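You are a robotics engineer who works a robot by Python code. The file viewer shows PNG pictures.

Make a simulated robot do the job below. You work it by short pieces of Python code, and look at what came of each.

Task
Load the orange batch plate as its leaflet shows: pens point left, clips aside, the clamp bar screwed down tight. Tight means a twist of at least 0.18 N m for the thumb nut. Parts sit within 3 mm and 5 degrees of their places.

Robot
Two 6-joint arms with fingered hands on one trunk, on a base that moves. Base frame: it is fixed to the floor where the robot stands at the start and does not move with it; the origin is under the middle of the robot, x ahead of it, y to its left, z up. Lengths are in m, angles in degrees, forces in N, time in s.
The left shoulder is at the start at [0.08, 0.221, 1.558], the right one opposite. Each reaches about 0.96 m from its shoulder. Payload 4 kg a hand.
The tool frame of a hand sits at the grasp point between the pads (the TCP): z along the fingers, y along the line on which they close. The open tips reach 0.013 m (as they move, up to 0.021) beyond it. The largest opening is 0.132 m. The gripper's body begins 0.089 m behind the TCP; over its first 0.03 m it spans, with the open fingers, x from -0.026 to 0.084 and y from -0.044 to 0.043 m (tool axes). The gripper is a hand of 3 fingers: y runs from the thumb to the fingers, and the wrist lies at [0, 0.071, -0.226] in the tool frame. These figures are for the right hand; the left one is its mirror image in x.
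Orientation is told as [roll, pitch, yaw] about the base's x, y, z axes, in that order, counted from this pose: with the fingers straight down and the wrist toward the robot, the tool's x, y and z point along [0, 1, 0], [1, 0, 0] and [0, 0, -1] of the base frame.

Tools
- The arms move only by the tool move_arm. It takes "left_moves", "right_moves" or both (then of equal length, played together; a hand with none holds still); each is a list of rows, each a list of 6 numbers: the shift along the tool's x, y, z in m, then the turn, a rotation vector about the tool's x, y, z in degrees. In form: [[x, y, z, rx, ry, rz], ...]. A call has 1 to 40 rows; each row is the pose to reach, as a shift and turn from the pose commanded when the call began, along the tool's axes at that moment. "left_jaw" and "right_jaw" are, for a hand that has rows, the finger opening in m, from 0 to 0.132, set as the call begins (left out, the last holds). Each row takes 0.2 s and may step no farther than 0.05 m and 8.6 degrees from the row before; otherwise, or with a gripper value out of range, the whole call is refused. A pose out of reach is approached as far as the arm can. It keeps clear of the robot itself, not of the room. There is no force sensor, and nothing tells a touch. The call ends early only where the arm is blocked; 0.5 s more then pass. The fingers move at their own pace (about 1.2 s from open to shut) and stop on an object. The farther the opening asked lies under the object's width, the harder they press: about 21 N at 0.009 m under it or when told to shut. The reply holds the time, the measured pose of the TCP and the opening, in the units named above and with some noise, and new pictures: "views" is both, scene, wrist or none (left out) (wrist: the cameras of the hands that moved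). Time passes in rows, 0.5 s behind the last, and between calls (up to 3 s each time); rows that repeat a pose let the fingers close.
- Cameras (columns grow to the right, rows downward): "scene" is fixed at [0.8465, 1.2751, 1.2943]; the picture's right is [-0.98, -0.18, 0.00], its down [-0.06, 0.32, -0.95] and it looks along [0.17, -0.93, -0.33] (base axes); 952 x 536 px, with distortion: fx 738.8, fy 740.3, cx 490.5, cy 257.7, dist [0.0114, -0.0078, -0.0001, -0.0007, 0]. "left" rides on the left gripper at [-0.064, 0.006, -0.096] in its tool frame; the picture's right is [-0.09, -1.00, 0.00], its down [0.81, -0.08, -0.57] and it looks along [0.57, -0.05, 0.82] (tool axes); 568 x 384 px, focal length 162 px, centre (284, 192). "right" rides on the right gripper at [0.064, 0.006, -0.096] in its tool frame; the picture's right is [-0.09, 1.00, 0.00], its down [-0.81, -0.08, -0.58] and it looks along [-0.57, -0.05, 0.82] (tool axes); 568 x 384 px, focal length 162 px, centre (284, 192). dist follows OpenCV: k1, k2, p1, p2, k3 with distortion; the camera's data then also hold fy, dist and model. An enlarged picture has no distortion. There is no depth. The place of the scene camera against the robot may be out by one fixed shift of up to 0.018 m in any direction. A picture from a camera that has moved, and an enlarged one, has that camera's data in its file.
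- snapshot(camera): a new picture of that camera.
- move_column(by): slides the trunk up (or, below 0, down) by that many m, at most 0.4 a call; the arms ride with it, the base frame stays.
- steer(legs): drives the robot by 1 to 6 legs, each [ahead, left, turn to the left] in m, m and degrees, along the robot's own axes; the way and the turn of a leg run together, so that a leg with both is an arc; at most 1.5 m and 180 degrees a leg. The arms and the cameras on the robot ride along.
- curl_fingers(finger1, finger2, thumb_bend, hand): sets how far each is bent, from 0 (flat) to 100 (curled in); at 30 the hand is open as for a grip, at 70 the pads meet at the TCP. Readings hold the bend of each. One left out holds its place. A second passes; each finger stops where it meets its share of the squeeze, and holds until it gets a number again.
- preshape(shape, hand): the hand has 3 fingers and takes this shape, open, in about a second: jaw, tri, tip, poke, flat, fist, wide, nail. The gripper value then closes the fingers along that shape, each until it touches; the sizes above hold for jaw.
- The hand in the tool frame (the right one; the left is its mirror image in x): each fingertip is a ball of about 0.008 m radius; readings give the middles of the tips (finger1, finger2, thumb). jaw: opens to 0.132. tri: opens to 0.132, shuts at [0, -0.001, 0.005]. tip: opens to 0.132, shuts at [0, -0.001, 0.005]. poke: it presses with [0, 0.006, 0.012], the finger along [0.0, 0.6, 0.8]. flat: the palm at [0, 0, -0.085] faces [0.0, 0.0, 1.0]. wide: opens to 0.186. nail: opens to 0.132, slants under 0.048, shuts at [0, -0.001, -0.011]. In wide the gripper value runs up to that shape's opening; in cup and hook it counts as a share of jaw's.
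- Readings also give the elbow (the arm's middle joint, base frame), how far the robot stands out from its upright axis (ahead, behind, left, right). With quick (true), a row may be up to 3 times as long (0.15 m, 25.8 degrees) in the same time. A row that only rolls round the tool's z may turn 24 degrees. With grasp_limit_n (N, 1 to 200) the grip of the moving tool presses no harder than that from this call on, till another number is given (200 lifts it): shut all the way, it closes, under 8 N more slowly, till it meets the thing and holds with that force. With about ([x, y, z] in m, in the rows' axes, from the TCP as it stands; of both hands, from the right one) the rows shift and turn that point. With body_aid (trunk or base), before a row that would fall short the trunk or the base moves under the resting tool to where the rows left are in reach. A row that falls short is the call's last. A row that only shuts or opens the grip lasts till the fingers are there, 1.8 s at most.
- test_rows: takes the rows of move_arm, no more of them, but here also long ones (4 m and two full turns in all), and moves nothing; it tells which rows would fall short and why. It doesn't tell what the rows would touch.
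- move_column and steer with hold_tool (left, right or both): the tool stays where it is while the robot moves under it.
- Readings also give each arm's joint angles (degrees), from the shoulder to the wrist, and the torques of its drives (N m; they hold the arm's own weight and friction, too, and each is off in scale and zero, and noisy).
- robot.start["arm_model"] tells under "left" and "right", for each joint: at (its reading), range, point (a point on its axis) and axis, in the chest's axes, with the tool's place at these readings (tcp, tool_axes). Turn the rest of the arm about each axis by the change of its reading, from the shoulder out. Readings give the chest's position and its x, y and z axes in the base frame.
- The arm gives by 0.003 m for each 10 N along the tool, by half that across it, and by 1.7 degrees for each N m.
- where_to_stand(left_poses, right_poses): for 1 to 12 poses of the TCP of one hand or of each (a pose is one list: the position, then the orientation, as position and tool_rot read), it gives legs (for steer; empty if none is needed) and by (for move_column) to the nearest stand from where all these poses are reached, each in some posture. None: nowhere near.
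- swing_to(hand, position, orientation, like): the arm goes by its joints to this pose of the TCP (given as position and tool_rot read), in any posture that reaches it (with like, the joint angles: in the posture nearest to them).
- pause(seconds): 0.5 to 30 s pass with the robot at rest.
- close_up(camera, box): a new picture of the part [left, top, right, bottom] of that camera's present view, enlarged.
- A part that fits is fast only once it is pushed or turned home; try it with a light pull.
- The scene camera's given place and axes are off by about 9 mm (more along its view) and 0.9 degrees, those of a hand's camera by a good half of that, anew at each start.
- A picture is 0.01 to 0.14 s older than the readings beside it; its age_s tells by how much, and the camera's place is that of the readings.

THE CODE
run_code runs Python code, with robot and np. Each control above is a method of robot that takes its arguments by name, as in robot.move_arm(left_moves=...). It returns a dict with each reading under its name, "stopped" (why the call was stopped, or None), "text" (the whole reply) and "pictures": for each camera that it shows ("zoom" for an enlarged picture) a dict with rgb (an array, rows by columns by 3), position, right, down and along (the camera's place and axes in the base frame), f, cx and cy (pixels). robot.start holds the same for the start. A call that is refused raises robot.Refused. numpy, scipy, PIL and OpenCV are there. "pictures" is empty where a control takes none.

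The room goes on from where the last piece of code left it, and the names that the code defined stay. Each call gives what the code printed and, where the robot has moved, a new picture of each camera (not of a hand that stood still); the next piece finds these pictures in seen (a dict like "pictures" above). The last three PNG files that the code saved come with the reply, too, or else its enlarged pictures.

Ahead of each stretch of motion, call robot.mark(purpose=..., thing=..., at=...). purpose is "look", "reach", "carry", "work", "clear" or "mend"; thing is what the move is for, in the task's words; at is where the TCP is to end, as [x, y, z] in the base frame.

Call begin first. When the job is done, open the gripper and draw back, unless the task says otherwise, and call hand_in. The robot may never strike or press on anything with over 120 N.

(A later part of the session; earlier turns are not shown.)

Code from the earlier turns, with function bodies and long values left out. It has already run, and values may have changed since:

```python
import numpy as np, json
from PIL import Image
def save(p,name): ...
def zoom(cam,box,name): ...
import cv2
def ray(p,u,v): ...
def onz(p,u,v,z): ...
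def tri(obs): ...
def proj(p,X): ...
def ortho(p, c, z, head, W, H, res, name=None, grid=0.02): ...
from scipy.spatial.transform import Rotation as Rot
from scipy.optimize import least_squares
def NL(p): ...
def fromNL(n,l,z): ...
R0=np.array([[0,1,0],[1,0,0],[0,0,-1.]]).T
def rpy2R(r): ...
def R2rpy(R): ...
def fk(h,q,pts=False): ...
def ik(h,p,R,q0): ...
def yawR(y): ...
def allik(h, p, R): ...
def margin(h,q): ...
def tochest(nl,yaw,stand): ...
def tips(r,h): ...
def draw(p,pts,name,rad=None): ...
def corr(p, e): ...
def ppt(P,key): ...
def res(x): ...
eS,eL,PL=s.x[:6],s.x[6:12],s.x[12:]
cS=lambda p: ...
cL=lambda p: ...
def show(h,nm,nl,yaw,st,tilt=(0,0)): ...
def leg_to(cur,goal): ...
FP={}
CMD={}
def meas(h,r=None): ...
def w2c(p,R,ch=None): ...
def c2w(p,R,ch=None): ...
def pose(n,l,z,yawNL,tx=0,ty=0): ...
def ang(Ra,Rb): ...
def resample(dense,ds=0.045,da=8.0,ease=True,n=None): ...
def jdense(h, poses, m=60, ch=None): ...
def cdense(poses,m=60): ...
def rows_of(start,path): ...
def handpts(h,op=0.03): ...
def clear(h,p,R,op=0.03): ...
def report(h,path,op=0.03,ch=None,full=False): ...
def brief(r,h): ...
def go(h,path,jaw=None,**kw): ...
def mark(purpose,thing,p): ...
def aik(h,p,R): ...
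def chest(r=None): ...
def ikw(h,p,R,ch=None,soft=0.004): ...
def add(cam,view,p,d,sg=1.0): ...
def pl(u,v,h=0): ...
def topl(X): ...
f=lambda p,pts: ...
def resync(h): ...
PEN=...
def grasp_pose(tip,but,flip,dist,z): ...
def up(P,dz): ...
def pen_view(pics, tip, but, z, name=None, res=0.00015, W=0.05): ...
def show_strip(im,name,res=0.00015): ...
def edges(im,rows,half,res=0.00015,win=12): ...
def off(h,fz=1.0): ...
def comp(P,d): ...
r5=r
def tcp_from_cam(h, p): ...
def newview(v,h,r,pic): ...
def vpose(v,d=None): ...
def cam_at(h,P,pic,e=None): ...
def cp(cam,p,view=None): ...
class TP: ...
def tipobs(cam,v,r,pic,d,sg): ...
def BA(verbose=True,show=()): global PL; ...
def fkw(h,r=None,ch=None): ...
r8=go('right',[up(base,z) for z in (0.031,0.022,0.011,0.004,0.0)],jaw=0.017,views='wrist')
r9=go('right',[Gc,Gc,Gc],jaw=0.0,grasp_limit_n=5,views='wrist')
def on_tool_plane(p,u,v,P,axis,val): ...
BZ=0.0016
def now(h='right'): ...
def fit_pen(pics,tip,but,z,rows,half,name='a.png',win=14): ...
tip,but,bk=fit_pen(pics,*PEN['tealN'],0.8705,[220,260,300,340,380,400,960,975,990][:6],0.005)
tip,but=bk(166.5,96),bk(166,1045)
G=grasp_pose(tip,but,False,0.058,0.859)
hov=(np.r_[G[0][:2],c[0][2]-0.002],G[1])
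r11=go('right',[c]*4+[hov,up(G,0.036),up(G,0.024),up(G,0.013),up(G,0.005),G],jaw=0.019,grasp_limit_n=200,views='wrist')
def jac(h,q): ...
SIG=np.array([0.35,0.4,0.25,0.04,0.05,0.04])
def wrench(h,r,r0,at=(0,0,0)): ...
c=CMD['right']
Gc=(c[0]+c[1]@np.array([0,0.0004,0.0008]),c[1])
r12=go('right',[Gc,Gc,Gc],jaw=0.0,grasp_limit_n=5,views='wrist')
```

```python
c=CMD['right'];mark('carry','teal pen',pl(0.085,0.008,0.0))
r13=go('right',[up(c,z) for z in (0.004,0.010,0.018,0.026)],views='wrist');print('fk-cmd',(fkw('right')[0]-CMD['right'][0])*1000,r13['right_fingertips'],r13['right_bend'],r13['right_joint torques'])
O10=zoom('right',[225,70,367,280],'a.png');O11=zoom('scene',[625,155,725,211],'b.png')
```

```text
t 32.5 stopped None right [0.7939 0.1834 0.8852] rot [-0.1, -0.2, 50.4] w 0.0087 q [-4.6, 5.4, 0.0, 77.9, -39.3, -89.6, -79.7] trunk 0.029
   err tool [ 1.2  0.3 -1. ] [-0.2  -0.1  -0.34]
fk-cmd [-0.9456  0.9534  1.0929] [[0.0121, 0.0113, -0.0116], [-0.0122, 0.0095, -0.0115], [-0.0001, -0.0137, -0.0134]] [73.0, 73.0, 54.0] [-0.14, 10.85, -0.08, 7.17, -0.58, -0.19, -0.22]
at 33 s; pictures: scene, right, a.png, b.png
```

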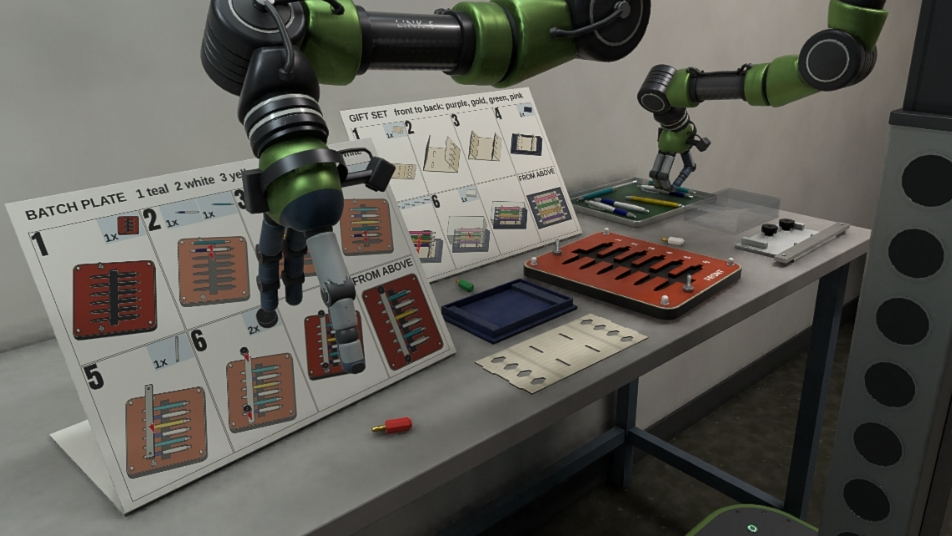

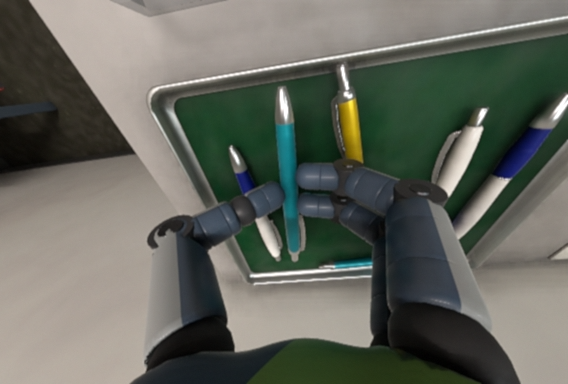

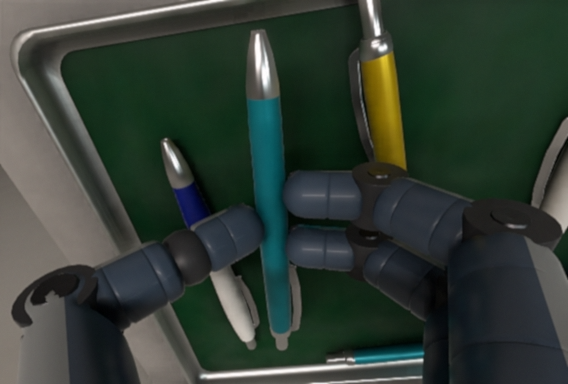

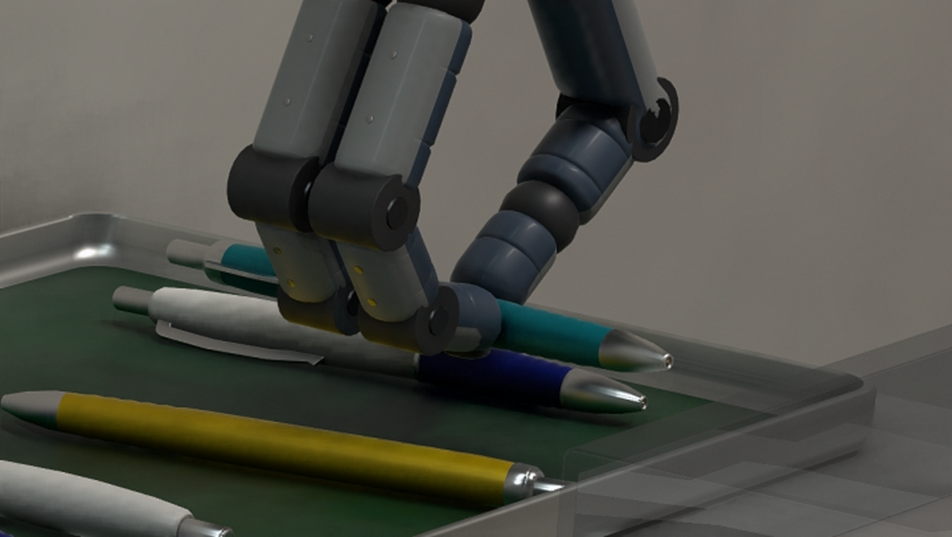

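```python
newview('R7','right',r13,O10);P=vpose('R7');c=cam_at('right',P,O10);s=cp('scene',O11)
for n,a,b in [('tip',(257,31),(669,361)),('but',(282,345),(169,251))]:
    X,e=tri([(c,*a),(s,*b)]);print(n,P[1].T@(X-P[0])*1000,e)
I0=(np.zeros(3),R0.copy())   # tool at the origin, pointing down
def inhand(pics,tipx,butx,zt,half,rows=None,name='a.png',y0=(0,0)):
    cs=[cam_at('right',I0,p) for p in pics]
    tip=R0@np.array([tipx,y0[0],zt]);but=R0@np.array([butx,y0[1],zt])
    t,b,bk=fit_pen(cs,tip,but,-zt,rows or [220,260,300,340,640,680,720,760,800,840,880],half,name)
    return (lambda u,v:R0.T@bk(u,v))
Q1=zoom('right',[235,75,345,165],'b.png');Q2=zoom('right',[235,190,345,275],'c.png')
bkh=inhand([Q1,Q2,O10],0.059,-0.083,-0.009,0.0054,rows=[220,250,280,310,335])
```

```text
tip [59.5271 -1.5302 -9.7149] [0.00021506440375124546, 0.00021506440375094728]
but [-82.685   -3.2064  -7.1187] [3.18339553988592e-05, 3.183395539864666e-05]
[[220.0, 0.0, 10.0], [250.0, 0.0, 10.3], [280.0, 0.0, 10.4], [310.0, 0.0, 10.6], [335.0, -0.0, 10.7]]
at 33 s; pictures: b.png, c.png, a.png
```

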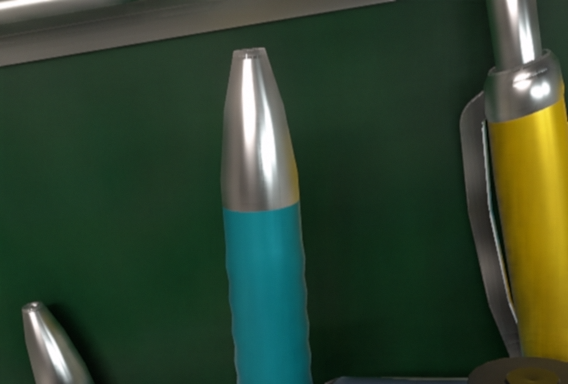

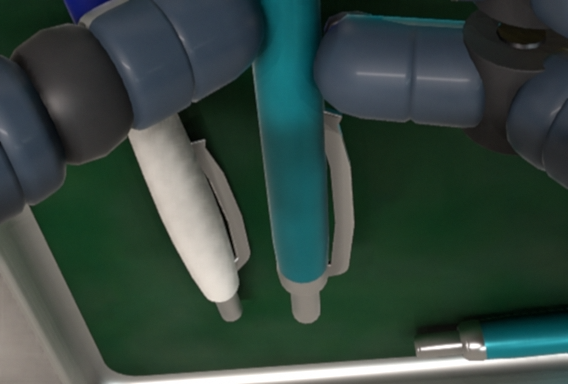

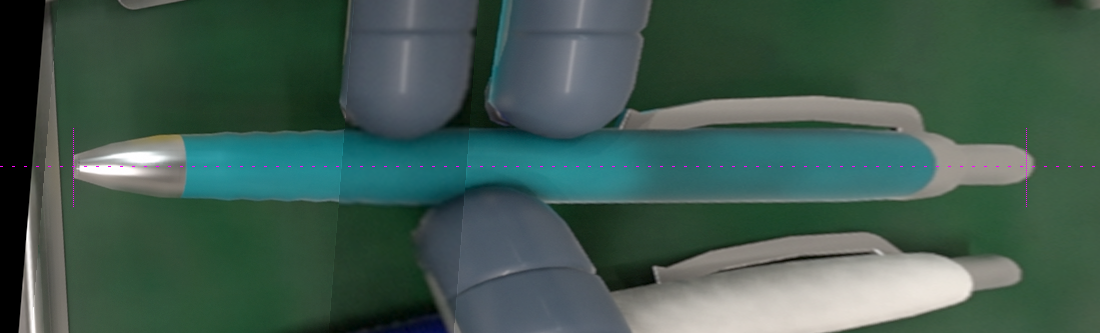

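```python
def place_pose(k,tipT,butT,h,du=-0.0005,dv=-0.0048,tilt=0.0):
    # tool pose that puts the pen's middle over slot k, with its axis h above the plate top
    d=tipT-butT;a=np.degrees(np.arctan2(d[1],d[0]))   # pen heading in the tool (about tool z, which points down)
    R=yawR(PL[3]+a)
    R=Rot.from_rotvec(pl(0,1)-pl(0,0),degrees=False).__pow__(np.radians(tilt)).as_matrix()@R if tilt else R
    return pl((3.5-k)*PL[4]+du,dv,h)-R@((tipT+butT)/2),R
tipT,butT=np.array([0.0595,-0.0015,-0.0097]),np.array([-0.0827,-0.0032,-0.0071])
H=place_pose(1,tipT,butT,0.020);print(topl(H[0]+H[1]@tipT),topl(H[0]+H[1]@butT),NL(H[0]))
H=(H[0]-[0,0,BZ],H[1])
c=CMD['right']
vias=[c,pose(0.775,0.215,0.925,78,8),pose(0.70,0.42,0.945,42,20),pose(0.668,0.59,0.918,10,6),H]
for v in vias: print(ikw('right',*v).round(0))
path=resample(jdense('right',vias),ds=0.04,da=7);report('right',path,0.03,full=True)
print(robot.test_rows(right_moves=rows_of(c,path))['text'])
```

```text
[0.0844 0.0663 0.0213] [ 0.0844 -0.0759  0.0187] [0.6681 0.6286 0.8942]
[ -4.   6.   0.  77. -39. -89. -80.]
[ -13.    6.    0.   82.  -45. -106.  -71.]
[ -35.   23.    0.   58.   -9. -140.  -11.]
[ -46.   28.    0.   50.   28. -115.   39.]
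[ -50.   31.    0.   42.   28. -102.   43.]
[0.791 0.19  0.899] [ 0.  3. 85.] [ -7.   6.   0.  79. -42. -94. -78.]
[0.779 0.209 0.922] [ 0.  7. 79.] [ -12.    6.    0.   82.  -44. -104.  -73.]
[0.762 0.239 0.927] [ 0. 10. 73.] [ -16.    7.    0.   81.  -43. -113.  -65.]
[0.749 0.273 0.927] [ 1. 11. 67.] [ -20.    9.    0.   77.  -40. -120.  -57.]
[0.738 0.309 0.929] [ 2. 13. 60.] [ -24.   12.    0.   73.  -34. -127.  -47.]
[0.727 0.345 0.933] [ 2. 15. 54.] [ -28.   16.    0.   68.  -27. -133.  -37.]
[0.714 0.381 0.939] [ 2. 18. 48.] [ -31.   19.    0.   63.  -19. -137.  -25.]
[0.701 0.418 0.945] [ 0. 20. 42.] [ -35.   22.    0.   58.  -10. -140.  -12.]
[0.69  0.455 0.941] [-2. 18. 36.] [ -38.   24.    0.   56.    0. -138.    2.]
[0.682 0.488 0.936] [-2. 15. 30.] [ -40.   25.    0.   55.   10. -134.   13.]
[0.675 0.518 0.931] [-1. 13. 24.] [ -41.   25.    0.   54.   17. -129.   22.]
[0.67  0.549 0.926] [-0. 10. 18.] [ -43.   26.    0.   53.   23. -124.   30.]
[0.667 0.58  0.921] [ 0.  7. 11.] [ -45.   27.    0.   51.   27. -117.   37.]
[0.669 0.613 0.904] [-0.  2.  7.] [ -48.   29.    0.   46.   28. -108.   42.]
[0.668 0.629 0.893] [0. 0. 5.] [ -50.   31.    0.   42.   28. -102.   43.]
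right 15 rows, joint margin -24.7 {'wall': 0.109, 'leaf2': 0.055, 'leaf1': 0.274, 'box': 0.027, 'nuts': 0.121, 'studs': 0.01}
right hand would fall short: row 4, 5, 6, 7, 8, 9, 10, 11, 12, 13, 14, 15 (row 4: joint 5 at its end (1 is at the shoulder); short by 0.026 m and 5.0 degrees; another posture of the arm reaches the last pose; with body_aid the robot looks for a place from which the rows are in reach)
right fingertips at the last pose, as now bent (base frame): [[0.925, 0.114, 0.904], [0.912, 0.094, 0.904], [0.899, 0.116, 0.906]]
at 33 s; pictures: scene
```

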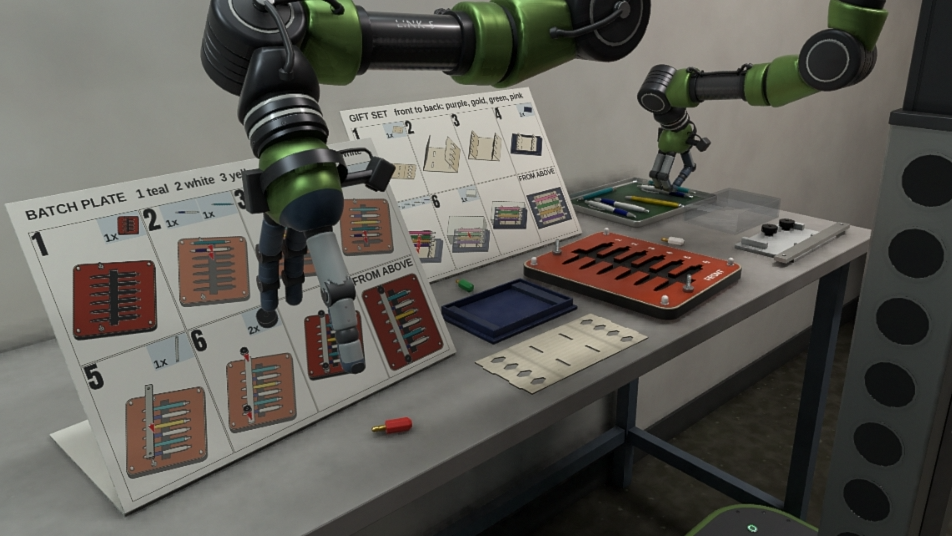

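```python
def run(h,path,**kw):
    t=robot.test_rows(**{h+'_moves':rows_of(CMD[h],path)})
    if 'every row' not in t['text']: print(t['text']);return None
    return go(h,path,**kw)
vias=[c,pose(0.785,0.21,0.92,79,-4),pose(0.725,0.42,0.94,42,-13),pose(0.672,0.595,0.922,10,-4),H]
path=resample(jdense('right',vias),ds=0.04,da=7);report('right',path,0.03)
mark('carry','teal pen',H[0]-[0,0,0.015])
r14=run('right',path,views='wrist');print(r14['right_fingertips'],r14['right_joint torques'])
```

```text
right 15 rows, joint margin -5.7 {'wall': 0.12, 'leaf2': 0.08, 'leaf1': 0.274, 'box': 0.048, 'nuts': 0.132, 'studs': 0.01}
right hand would fall short: row 6, 7, 8, 9, 10, 11, 12, 13, 14, 15 (row 6: joint 5 at its end (1 is at the shoulder); short by 0.026 m and 4.0 degrees; another posture of the arm reaches the last pose; with body_aid the robot looks for a place from which the rows are in reach)
right fingertips at the last pose, as now bent (base frame): [[0.925, 0.114, 0.904], [0.912, 0.094, 0.904], [0.899, 0.116, 0.906]]
Traceback (most recent call last):
  File "code57", line 8, in <module>
    r14=run('right',path,views='wrist');print(r14['right_fingertips'],r14['right_joint torques'])
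                                              ~~~^^^^^^^^^^^^^^^^^^^^
TypeError: 'NoneType' object is not subscriptable
at 33 s; pictures: scene
```

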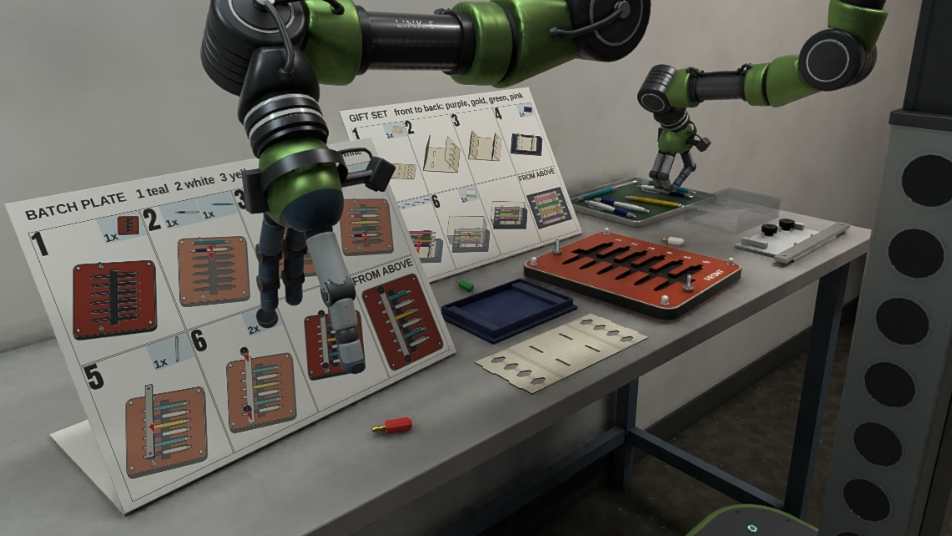

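```python
vias=[c,pose(0.785,0.21,0.92,79,-6),pose(0.735,0.42,0.94,42,-23),pose(0.675,0.595,0.922,10,-6),H]
path=resample(jdense('right',vias),ds=0.04,da=7);report('right',path,0.03)
r14=run('right',path,views='wrist')
if r14: print(r14['right_fingertips'],r14['right_joint torques'])
```

```text
right 16 rows, joint margin 3.5 {'wall': 0.12, 'leaf2': 0.073, 'leaf1': 0.274, 'box': 0.049, 'nuts': 0.134, 'studs': 0.01}
t 36.4 stopped None right [0.6667 0.6267 0.896 ] rot [-0.4, -0.1, -31.4] w 0.0 q [-50.0, 29.9, 0.0, 44.4, 27.5, -103.3, 44.2] trunk 0.029
   err tool [-1.8 -1.5 -3.4] [-0.1  -0.4   0.03]
[[0.0129, 0.0032, -0.0117], [-0.0125, 0.0037, -0.0127], [-0.0001, -0.0057, -0.013]] [0.19, 18.42, -0.07, 5.75, 0.4, -0.3, -0.19]
at 36 s; pictures: scene, right
```

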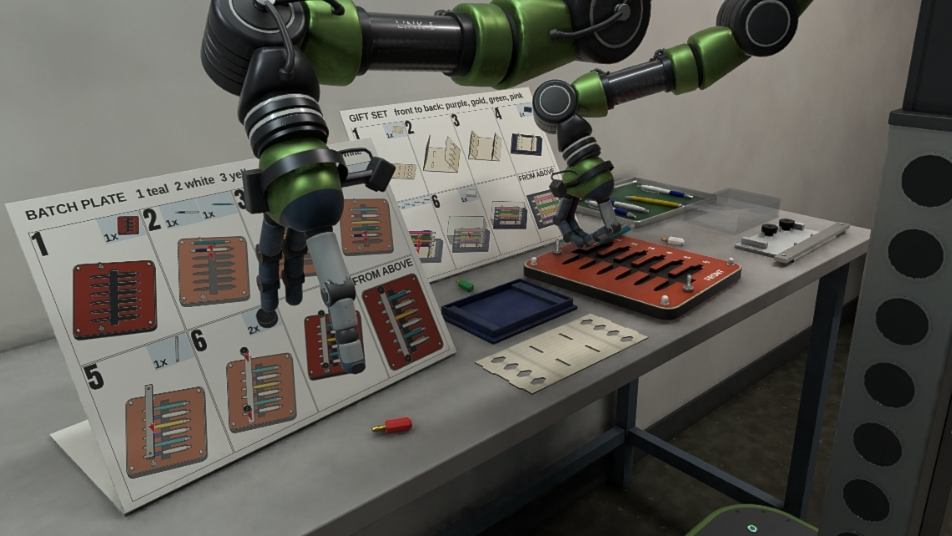

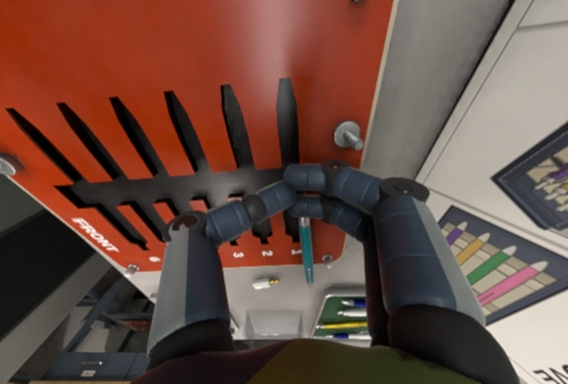

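```python
U1=zoom('right',[255,195,375,300],'a.png');U2=zoom('scene',[540,195,700,285],'b.png');U3=zoom('right',[200,60,380,200],'c.png');Rfull5=seen['right']
```

```text
at 36 s; pictures: a.png, b.png, c.png
```

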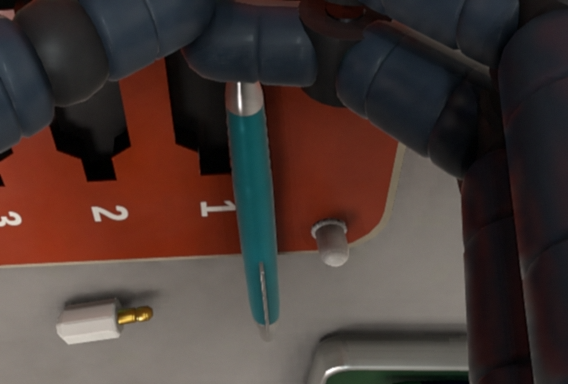

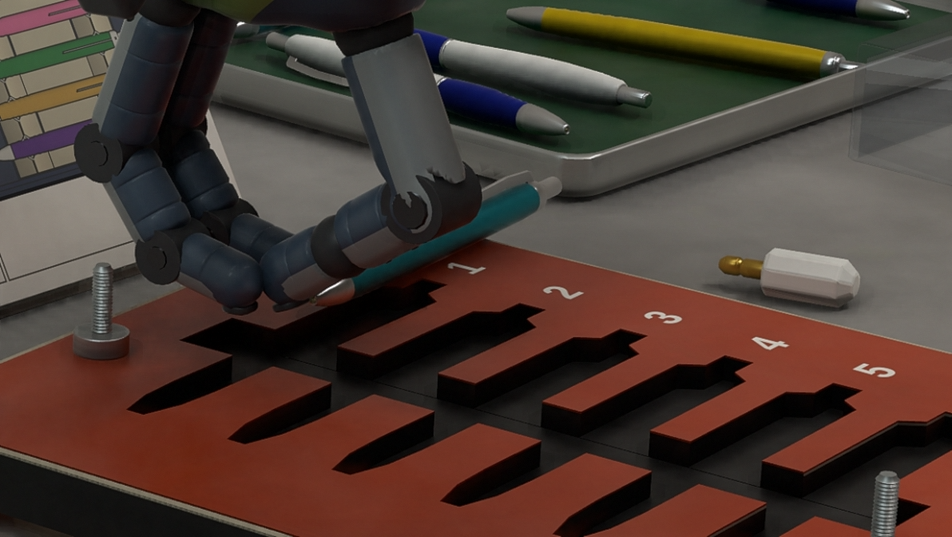

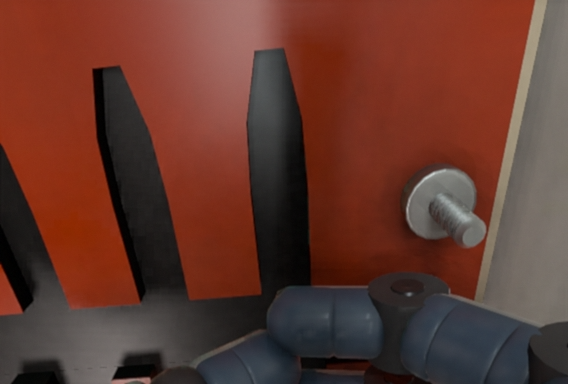

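```python
def outline():
    S=[]  # (a,b,normal pointing into the hole) in plate u,v
    cw=0.013;prof=[(0.013,0.0069),(0.035,0.0068),(0.045,0.0066),(0.055,0.0061),(0.0685,0.003)]
    for k in range(1,7):
        u0=(3.5-k)*PL[4]
        for s in (-1,1):
            for (v1,w1),(v2,w2) in zip(prof,prof[1:]): S.append(((u0+s*w1,v1),(u0+s*w2,v2),(-s,0)))
            S.append(((u0+s*0.0108,-0.013),(u0+s*0.0108,-0.064),(-s,0)));S.append(((u0+s*0.0044,-0.069),(u0+s*0.0044,-0.0786),(-s,0)))
        S.append(((u0-0.003,0.0685),(u0+0.003,0.0685),(0,-1)));S.append(((u0-0.0044,-0.0786),(u0+0.0044,-0.0786),(0,1)))
        a=u0-PL[4] if k<6 else None
        S.append(((u0-0.0069,cw),(a+0.0069 if k<6 else -PL[8],cw),(0,-1)));S.append(((u0-0.0108,-cw),(a+0.0108 if k<6 else -PL[8],-cw),(0,1)))
    u0=2.5*PL[4];S+=[((u0+0.0069,cw),(PL[8],cw),(0,-1)),((u0+0.0108,-cw),(PL[8],-cw),(0,1)),((PL[8],-cw),(PL[8],cw),(-1,0)),((-PL[8],-cw),(-PL[8],cw),(1,0))]
    pts=[]
    for a,b,n in S:
        a,b=np.array(a),np.array(b);L=np.linalg.norm(b-a);t=(b-a)/L;nn=np.array([-t[1],t[0]]);nn*=np.sign(nn@np.array(n));m=max(2,int(L/0.003))
        for s in (np.arange(m)+0.5)/m:
            if min(s,1-s)*L>0.0012: pts.append(np.r_[a+(b-a)*s,nn])
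    return np.array(pts)
OUT=outline()
def projN(p,X):
    d=X-np.array(p['position']);z=d@p['along'];return np.c_[p['cx']+p['f']*(d@p['right'])/z,p['cy']+p['f']*(d@p['down'])/z],z
def plN(UV,h=0):
    a=np.radians(PL[3]);return np.c_[PL[0]+UV[:,0]*np.cos(a)-UV[:,1]*np.sin(a),PL[1]+UV[:,0]*np.sin(a)+UV[:,1]*np.cos(a),np.full(len(UV),PL[2]+h)]
from scipy.ndimage import map_coordinates
def register(h,pics,P0,name=None,cam=None,sig=(0.002,0.15)):
    # pose of the TCP such that the plate model fits the pictures
    reds=[]
    for p in pics:
        f=p['rgb'].astype(np.float32);reds.append(cv2.GaussianBlur(np.clip(f[...,0]-np.maximum(f[...,1],f[...,2]),0,None),(0,0),0.8))
    x=np.zeros(6);mk=lambda x:(P0[0]+x[:3],Rot.from_rotvec(np.radians(x[3:])).as_matrix()@P0[1]);X=plN(OUT[:,:2])
    for rng in (0.0035,0.002,0.001,0.0008):
        M=[];ts=np.linspace(-rng-0.0007,rng+0.0007,61)
        for i,(p,red) in enumerate(zip(pics,reds)):
            c=cam_at(h,mk(x),p);H,W=red.shape
            UV=(OUT[:,None,:2]+ts[None,:,None]*OUT[:,None,2:]).reshape(-1,2);q,z=projN(c,plN(UV));ok=((q[:,0]>2)&(q[:,0]<W-3)&(q[:,1]>2)&(q[:,1]<H-3)&(z>0)).reshape(-1,61).all(1)
            val=map_coordinates(red,[q[:,1],q[:,0]],order=1).reshape(-1,61);q=q.reshape(-1,61,2);nw=max(3,int(0.0007/(ts[1]-ts[0])))
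            for j in np.where(ok)[0]:
                v=val[j];g=-np.gradient(v);g[:nw]=0;g[-nw:]=0;m=g.argmax();hi,lo=v[max(0,m-nw)],v[min(60,m+nw)]
                if hi<30 or lo>0.3*hi or g[m]<=0: continue
                half=(hi+lo)/2;a=max(0,m-nw);seg=v[a:m+nw+1];kk=np.where((seg[:-1]>=half)&(seg[1:]<half))[0]
                if not len(kk): continue
                k=kk[0];fr=(seg[k]-half)/(seg[k]-seg[k+1]);M.append((i,j,q[j,a+k]*(1-fr)+q[j,a+k+1]*fr))
        I=np.array([m[0] for m in M]);J=np.array([m[1] for m in M]);Q=np.array([m[2] for m in M]);a=np.radians(PL[3]);Rz=np.array([[np.cos(a),-np.sin(a)],[np.sin(a),np.cos(a)]])
        def res(x):
            r=np.zeros(len(M))
            for i,p in enumerate(pics):
                c=cam_at(h,mk(x),p);s=I==i;d=np.outer((Q[s,0]-c['cx'])/c['f'],c['right'])+np.outer((Q[s,1]-c['cy'])/c['f'],c['down'])+c['along']
                Y=c['position']+d*((PL[2]-c['position'][2])/d[:,2])[:,None];r[s]=(((Y-X[J[s]])[:,:2]@Rz)*OUT[J[s],2:]).sum(1)
            return np.r_[r/0.00025,x[:3]/sig[0],x[3:]/sig[1]]
        s=least_squares(res,x,x_scale=[.001]*3+[.1]*3,loss='cauchy');x=s.x
    r=s.fun[:-6]*0.25;print('register: n',len(M),'inl',(np.abs(r)<0.4).sum(),'med',np.median(np.abs(r)).round(3),'d mm',(x[:3]*1e3).round(2),'deg',x[3:].round(2))
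    if name:
        p=pics[0];im=p['rgb'].copy()
        for (i,j,q),e in zip(M,r):
            if i==0: cv2.circle(im,(int(q[0]),int(q[1])),1,(0,255,0) if abs(e)<0.4 else (0,200,255),-1)
        Image.fromarray(im).save(name)
    return mk(x)
U4=zoom('right',[60,80,260,215],'a.png')
newview('R8','right',r14,U3);P14=register('right',[U3,U4,U1],vpose('R8'),'a.png');print(NL(P14[0]),R2rpy(P14[1]),'cmd',NL(CMD['right'][0]),R2rpy(CMD['right'][1]))
u1=cam_at('right',P14,U1);u2=cp('scene',U2)
print('tip',topl(onz(u2,313,301,PL[2]+0.0055)),'but',topl(onz(u2,556,185,PL[2]+0.0055)),'cone end',topl(onz(u1,245,104,PL[2]+0.0055)),topl(onz(u1,266,335,PL[2]+0.0055)),topl(tri([(u1,266,335),(u2,556,185)])[0]))
print('cap',topl(FP['capBR']),topl(onz(u1,329,229,PL[2])),'edge',topl(onz(u1,150,260,PL[2])),topl(onz(u1,400,160,PL[2])))
im,_=ortho(u1,pl(0.09,-0.09)[:2],PL[2]+0.0055,PL[3],0.19,0.1,0.0002,'b.png')
```

```text
register: n 359 inl 320 med 0.096 d mm [-0.3   0.37 -0.56] deg [-0.34  0.04 -0.14]
[0.6666 0.6272 0.8948] [ -0.6216  -0.2761 -31.5482] cmd [0.6681 0.6286 0.8926] [  0.       0.     -31.3735]
tip [ 0.0932 -0.0279  0.0055] but [ 0.1008 -0.1699  0.0055] cone end [ 0.0938 -0.0439  0.0055] [ 0.0998 -0.1701  0.0055] [ 0.0997 -0.1681  0.0063]
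cap [ 0.1203 -0.109   0.0109] [ 0.1206 -0.1107  0.    ] edge [ 0.0606 -0.124   0.    ] [ 0.1388 -0.0772  0.    ]
at 36 s; pictures: a.png, b.png
```

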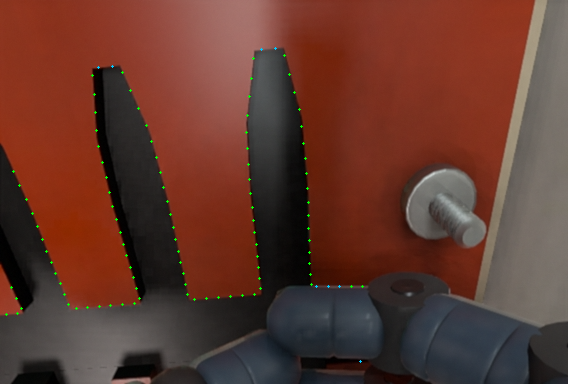

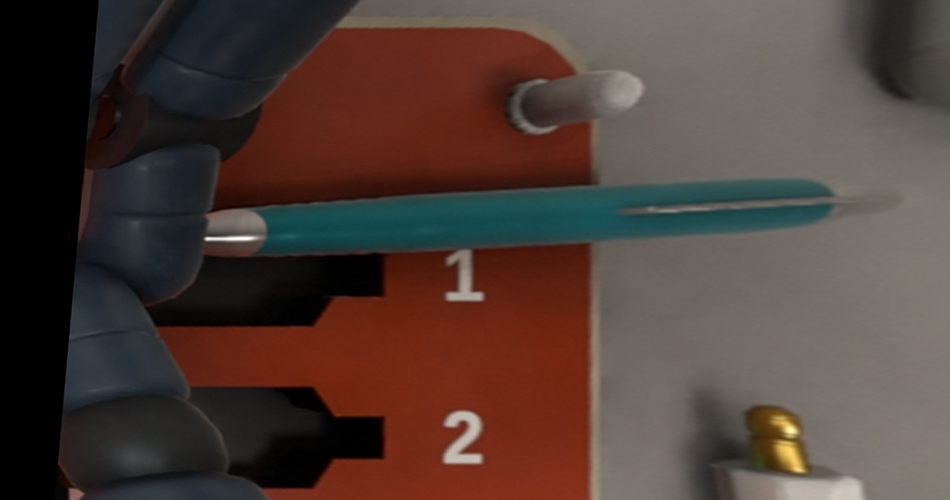

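```python
OFF={}
def setoff(h,Ptrue): OFF[h]=(Ptrue[0]-CMD[h][0],Ptrue[1]@CMD[h][1].T)
def tocmd(h,P): return P[0]-OFF[h][0],OFF[h][1].T@P[1]
def totrue(h,P=None):
    P=P or CMD[h];return P[0]+OFF[h][0],OFF[h][1]@P[1]
setoff('right',P14)
pt,pb=pl(0.0932,-0.028,0.0056),pl(0.1000,-0.1695,0.0056)
Gp=grasp_pose(pt,pb,False,0.060,PL[2]+0.0056);axisP=pt+(pb-pt)/np.linalg.norm(pb-pt)*0.060;Rr=Gp[1];yb=Rr[:,1]
hovT=(axisP-yb*(0.058+0.0035)+[0,0,0.0136+0.010+0.012],Rr);print(NL(hovT[0]),ikw('right',*hovT))
c=CMD['right'];hc=tocmd('right',hovT)
mark('mend','teal pen',hovT[0]-[0,0,0.012])
mid=(c[0]*0.8+hc[0]*0.2,c[1]);mid[0][2]=0.925
path=resample(cdense([c,mid,(hc[0]+[0,0,0.008],hc[1]),hc]),ds=0.025);report('right',path,0.1,full=True)
print(robot.test_rows(right_moves=rows_of(c,path))['text'])
```

```text
[0.6238 0.5272 0.9238] [ -45.6308    8.8587    0.       79.8801   27.3434 -119.1086   45.1495]
[0.666 0.624 0.903] [0. 0. 5.] [ -49.   29.    0.   47.   28. -105.   44.]
[0.662 0.614 0.922] [0. 0. 5.] [ -49.   25.    0.   57.   29. -110.   47.]
[0.653 0.594 0.927] [0. 0. 6.] [ -48.   20.    0.   64.   29. -114.   47.]
[0.644 0.573 0.928] [0. 0. 6.] [ -47.   17.    0.   70.   29. -116.   47.]
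[0.635 0.552 0.929] [0. 0. 6.] [ -47.   13.    0.   75.   28. -118.   46.]
[0.627 0.532 0.93 ] [1. 0. 7.] [ -45.    9.    0.   80.   28. -120.   45.]
[0.625 0.528 0.922] [1. 0. 7.] [ -45.    9.    0.   79.   28. -119.   44.]
right 7 rows, joint margin -4.6 {'wall': 0.186, 'leaf2': 0.065, 'leaf1': 0.277, 'box': 0.235, 'nuts': 0.115, 'studs': 0.014}
right hand would fall short: row 4, 5, 6, 7 (row 4: joint 5 at its end (1 is at the shoulder); short by 0.005 m and 0.0 degrees; no clear posture reaches the last pose from here; it does with the base 0.1 m ahead and 0.0 to the left; it does with the tool turned by [13.0, -7.0, 0.0] degrees about the base axes; with body_aid the robot looks for a place from which the rows are in reach)
right fingertips at the last pose, as now bent (base frame): [[0.824, 0.063, 0.933], [0.812, 0.042, 0.934], [0.81, 0.057, 0.935]]
at 36 s; pictures: scene
```

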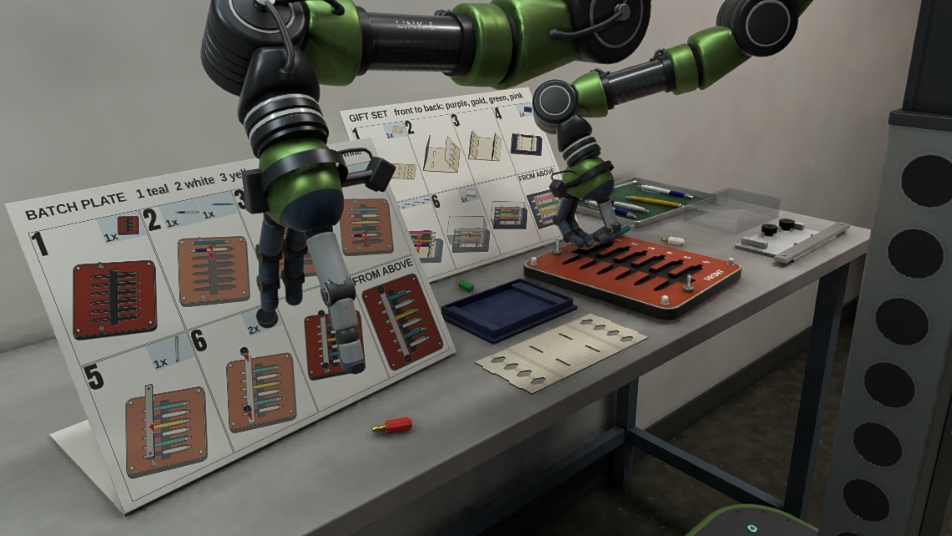

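```python
Rr=Gp[1]@Rot.from_rotvec([-6,0,0],degrees=True).as_matrix();ftip=np.array([0,0.039,0.005])
def rollpose(dy,dz): return (axisP+yb*dy+[0,0,dz]-Rr@ftip,Rr)
hovT=rollpose(-0.003,0.0136+0.017);hc=tocmd('right',hovT)
mid=(c[0]*0.8+hc[0]*0.2,c[1]);mid[0][2]=0.920
path=resample(cdense([c,mid,(hc[0]*0.9+c[0]*0.1+[0,0,0.010],hc[1]),hc]),ds=0.022);report('right',path,0.06)
t=robot.test_rows(right_moves=rows_of(c,path));print(t['text'])
if 'every row' in t['text']:
    go('right',path[:2]);r15=go('right',path[2:],jaw=0.062,grasp_limit_n=200,views='wrist');print(r15['right_fingertips'],r15['right_joint torques'])
    V1=zoom('right',[290,70,430,260],'a.png');V2=zoom('scene',[560,190,700,269],'b.png');V3=zoom('right',[130,0,400,150],'c.png')
```

```text
right 7 rows, joint margin -0.3 {'wall': 0.186, 'leaf2': 0.081, 'leaf1': 0.278, 'box': 0.235, 'nuts': 0.126, 'studs': 0.012}
every row is in reach
right fingertips at the last pose, as now bent (base frame): [[0.84, 0.054, 0.929], [0.828, 0.033, 0.93], [0.826, 0.048, 0.93]]
t 37.4 stopped None right [0.6634 0.6149 0.9182] rot [-0.3, -0.2, -31.4] w 0.0 q [-49.3, 25.3, 0.0, 55.9, 28.1, -109.7, 46.9] trunk 0.029
   err tool [ 1.5 -0.8 -0.6] [-0.2  -0.3   0.03]
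t 39.0 stopped None right [0.6424 0.5317 0.9166] rot [0.5, -5.9, -29.2] w 0.0621 q [-46.4, 8.4, 0.0, 80.8, 23.3, -114.7, 43.8] trunk 0.029
   err tool [ 1.  -1.8  0.8] [-0.15 -0.14  0.  ]
[[0.0119, 0.039, -0.0014], [-0.0116, 0.0392, -0.0009], [-0.0001, -0.04, -0.0029]] [-0.12, 11.54, -0.12, 6.86, 0.26, -0.39, -0.14]
at 39 s; pictures: scene, right, a.png, b.png, c.png
```

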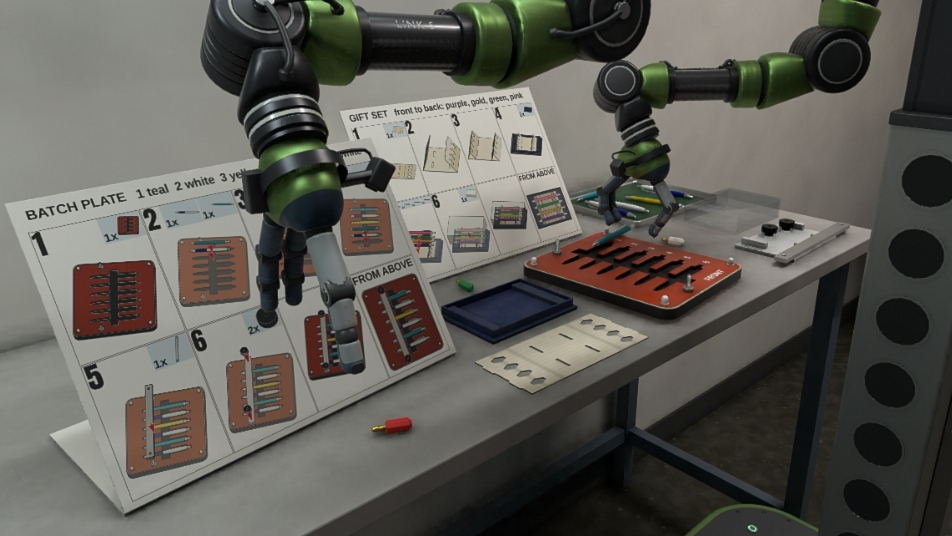

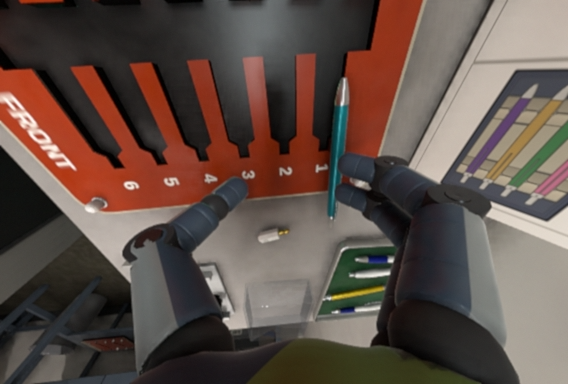

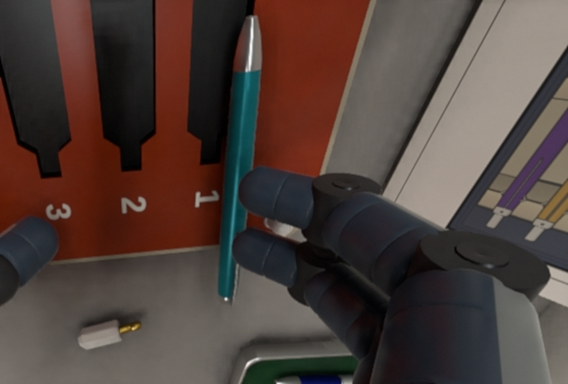

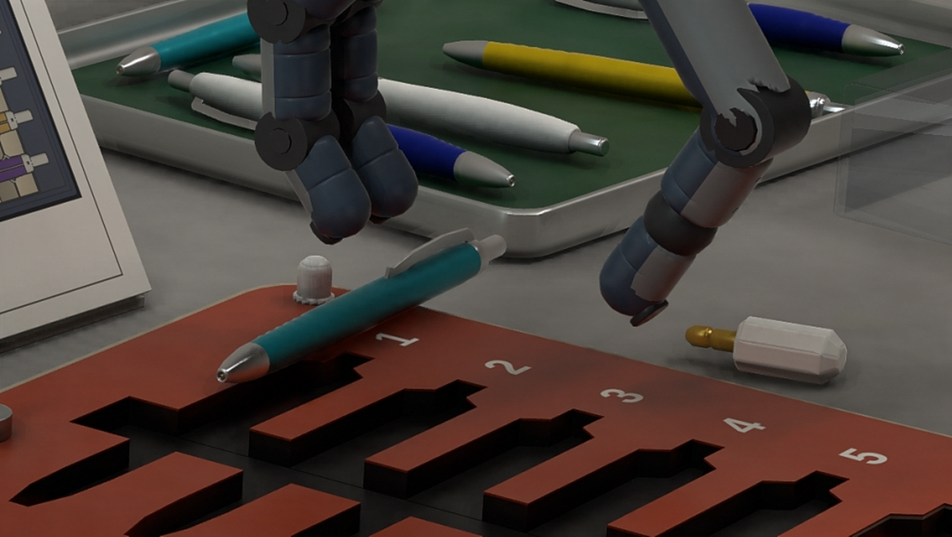

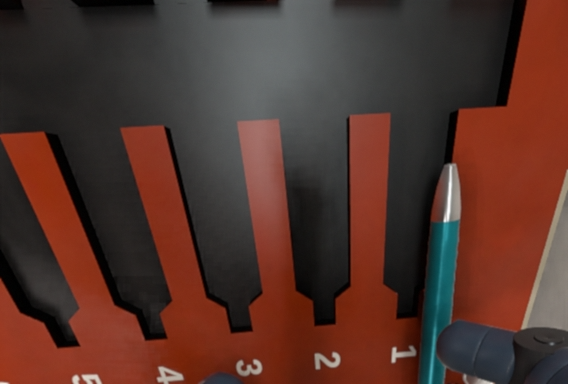

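```python
P15=register('right',[V3,V1],totrue('right'));setoff('right',P15);print(OFF['right'][0],Rot.from_matrix(OFF['right'][1]).as_rotvec(degrees=True))
v1=cam_at('right',P15,V1);print('tip',topl(tri([(v1,252,17),(cp('scene',V2),221,376)])[0]))
Rr=Gp[1]@Rot.from_rotvec([-4.3,0,0],degrees=True).as_matrix();ftip=np.array([0,0.0505,0.005])
T=rollpose(-0.0045,0.0136+0.004);hc=tocmd('right',T);print(ikw('right',*hc),ikw('right',*CMD['right']))
path=resample(cdense([CMD['right'],hc]),n=4,ease=False);report('right',path,0.085)
r16=run('right',path,jaw=0.085,views='wrist')
if r16:
    print(r16['right_fingertips'],r16['right_joint torques'])
    V1=zoom('right',[290,70,430,260],'a.png');V2=zoom('scene',[575,200,685,262],'b.png');V3=robot.close_up(camera='right',box=[130,0,400,150])['pictures']['zoom']
```

```text
register: n 290 inl 282 med 0.19 d mm [ 0.23  2.64 -2.76] deg [ 0.09 -0.15 -0.13]
[-0.0017  0.0024 -0.0006] [-0.5817 -0.0636 -0.3027]
tip [ 0.093  -0.0272  0.006 ]
[ -45.8958    7.9756    0.       79.1042   24.1854 -114.5171   42.7572] [ -45.6815    8.455     0.       80.4367   23.2459 -114.8144   42.8668]
right 4 rows, joint margin 0.3 {'wall': 0.231, 'leaf2': 0.102, 'leaf1': 0.375, 'box': 0.228, 'nuts': 0.113, 'studs': 0.104}
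t 40.3 stopped None right [0.6319 0.5283 0.9075] rot [0.7, -4.0, -29.3] w 0.0846 q [-46.3, 7.8, 0.0, 79.4, 24.4, -114.2, 43.4] trunk 0.029
   err tool [ 1.4 -0.8  0.1] [-0.04  0.2   0.26]
[[0.0119, 0.0498, 0.0053], [-0.0112, 0.0512, 0.0047], [0.0007, -0.0518, 0.0034]] [0.21, 11.15, -0.28, 6.53, 0.32, -0.26, -0.19]
at 40 s; pictures: scene, right, a.png, b.png
```

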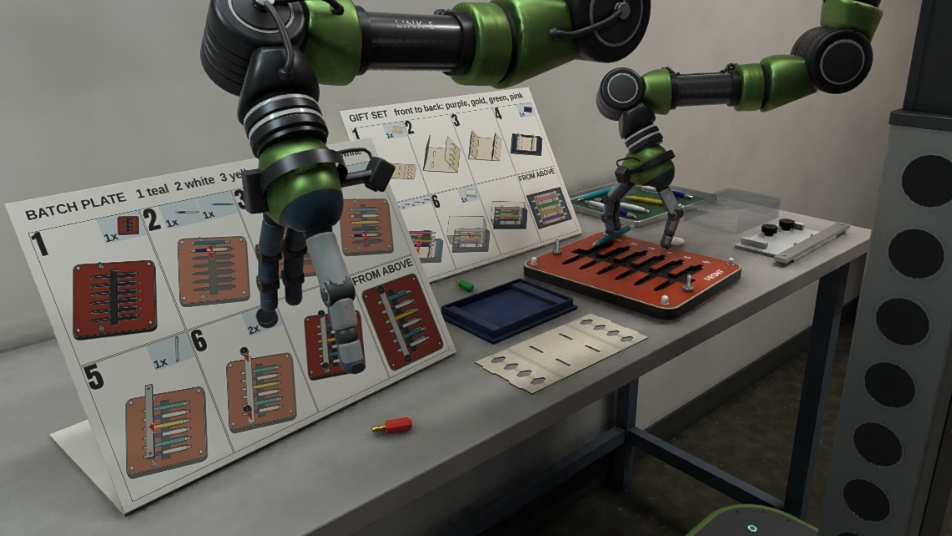

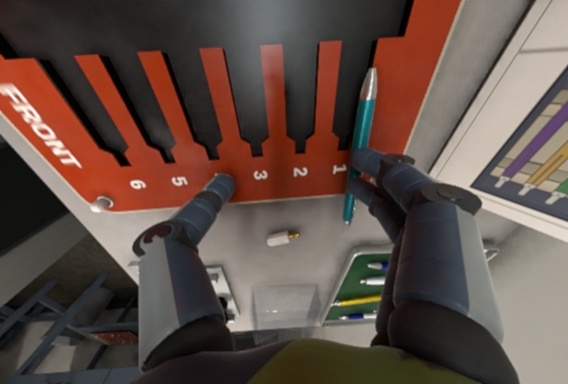

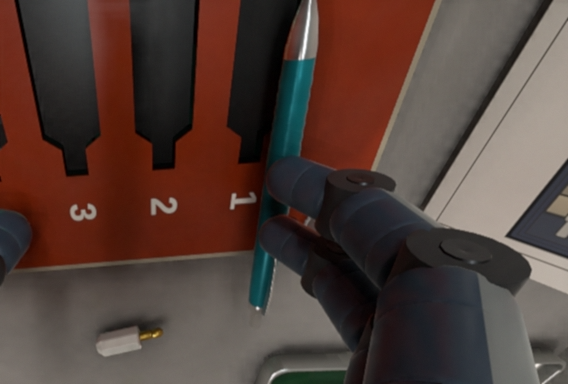

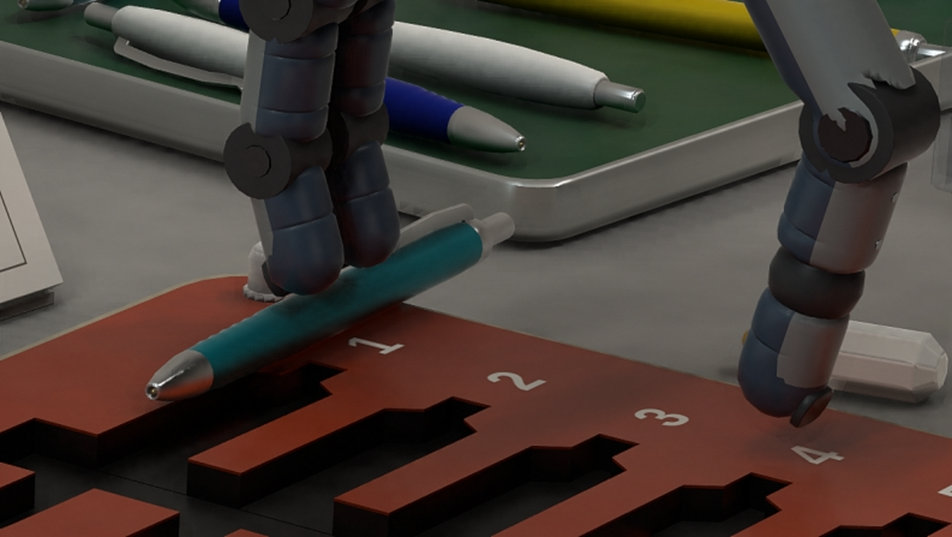

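```python
P16=register('right',[V3,V1],totrue('right'));setoff('right',P16)
print([topl(P16[0]+P16[1]@np.array(t))*1000 for t in r16['right_fingertips']],'axis',topl(axisP)*1000)
xb=Gp[1][:,0]
def rp(dy,press):
    b=np.clip(dy*9.8/19.9-0.0045,-0.006,0.006)
    P=rollpose(-0.0045+dy,np.sqrt(0.0136**2-b*b)-press);return tocmd('right',(P[0]+xb*0.0015,P[1]))
path=[rp(0,-0.0012),rp(0,0.0008),rp(0.0003,0.0016)]+[rp(d,0.0016) for d in (0.003,0.007,0.011,0.015,0.018,0.0198)]
report('right',path,0.085)
r17=run('right',path,views='wrist')
if r17:
    print(r17['right_fingertips'],r17['right_joint torques'],wrench('right',r17,r16,(0,0.05,0.013))[0])
    V1=zoom('right',[290,70,430,260],'a.png');V2=zoom('scene',[575,200,685,262],'b.png');V3=robot.close_up(camera='right',box=[130,0,400,150])['pictures']['zoom']
```

```text
register: n 289 inl 285 med 0.174 d mm [ 0.12 -1.25 -1.19] deg [ 0.48 -0.02 -0.11]
[array([ 91.1267, -77.3751,  21.5567]), array([  93.5435, -100.3928,   22.0821]), array([ -9.7291, -93.1987,  16.1409])] axis [ 96.0801 -87.9308   5.6   ]
right 9 rows, joint margin 1.1 {'wall': 0.217, 'leaf2': 0.086, 'leaf1': 0.371, 'box': 0.229, 'nuts': 0.115, 'studs': 0.1}
t 42.4 stopped None right [0.6491 0.534  0.903 ] rot [0.2, -4.4, -28.7] w 0.0846 q [-45.5, 10.6, 0.0, 75.1, 23.0, -113.3, 41.5] trunk 0.029
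   err tool [ 2.4 -2.  -1. ] [-0.22  0.17 -0.2 ]
[[0.012, 0.0505, 0.0047], [-0.0112, 0.0512, 0.0047], [0.0007, -0.0518, 0.0034]] [0.31, 12.7, -0.38, 6.18, 0.28, -0.26, -0.24] [-0.1 -0.3  0.5]
at 43 s; pictures: scene, right, a.png, b.png
```

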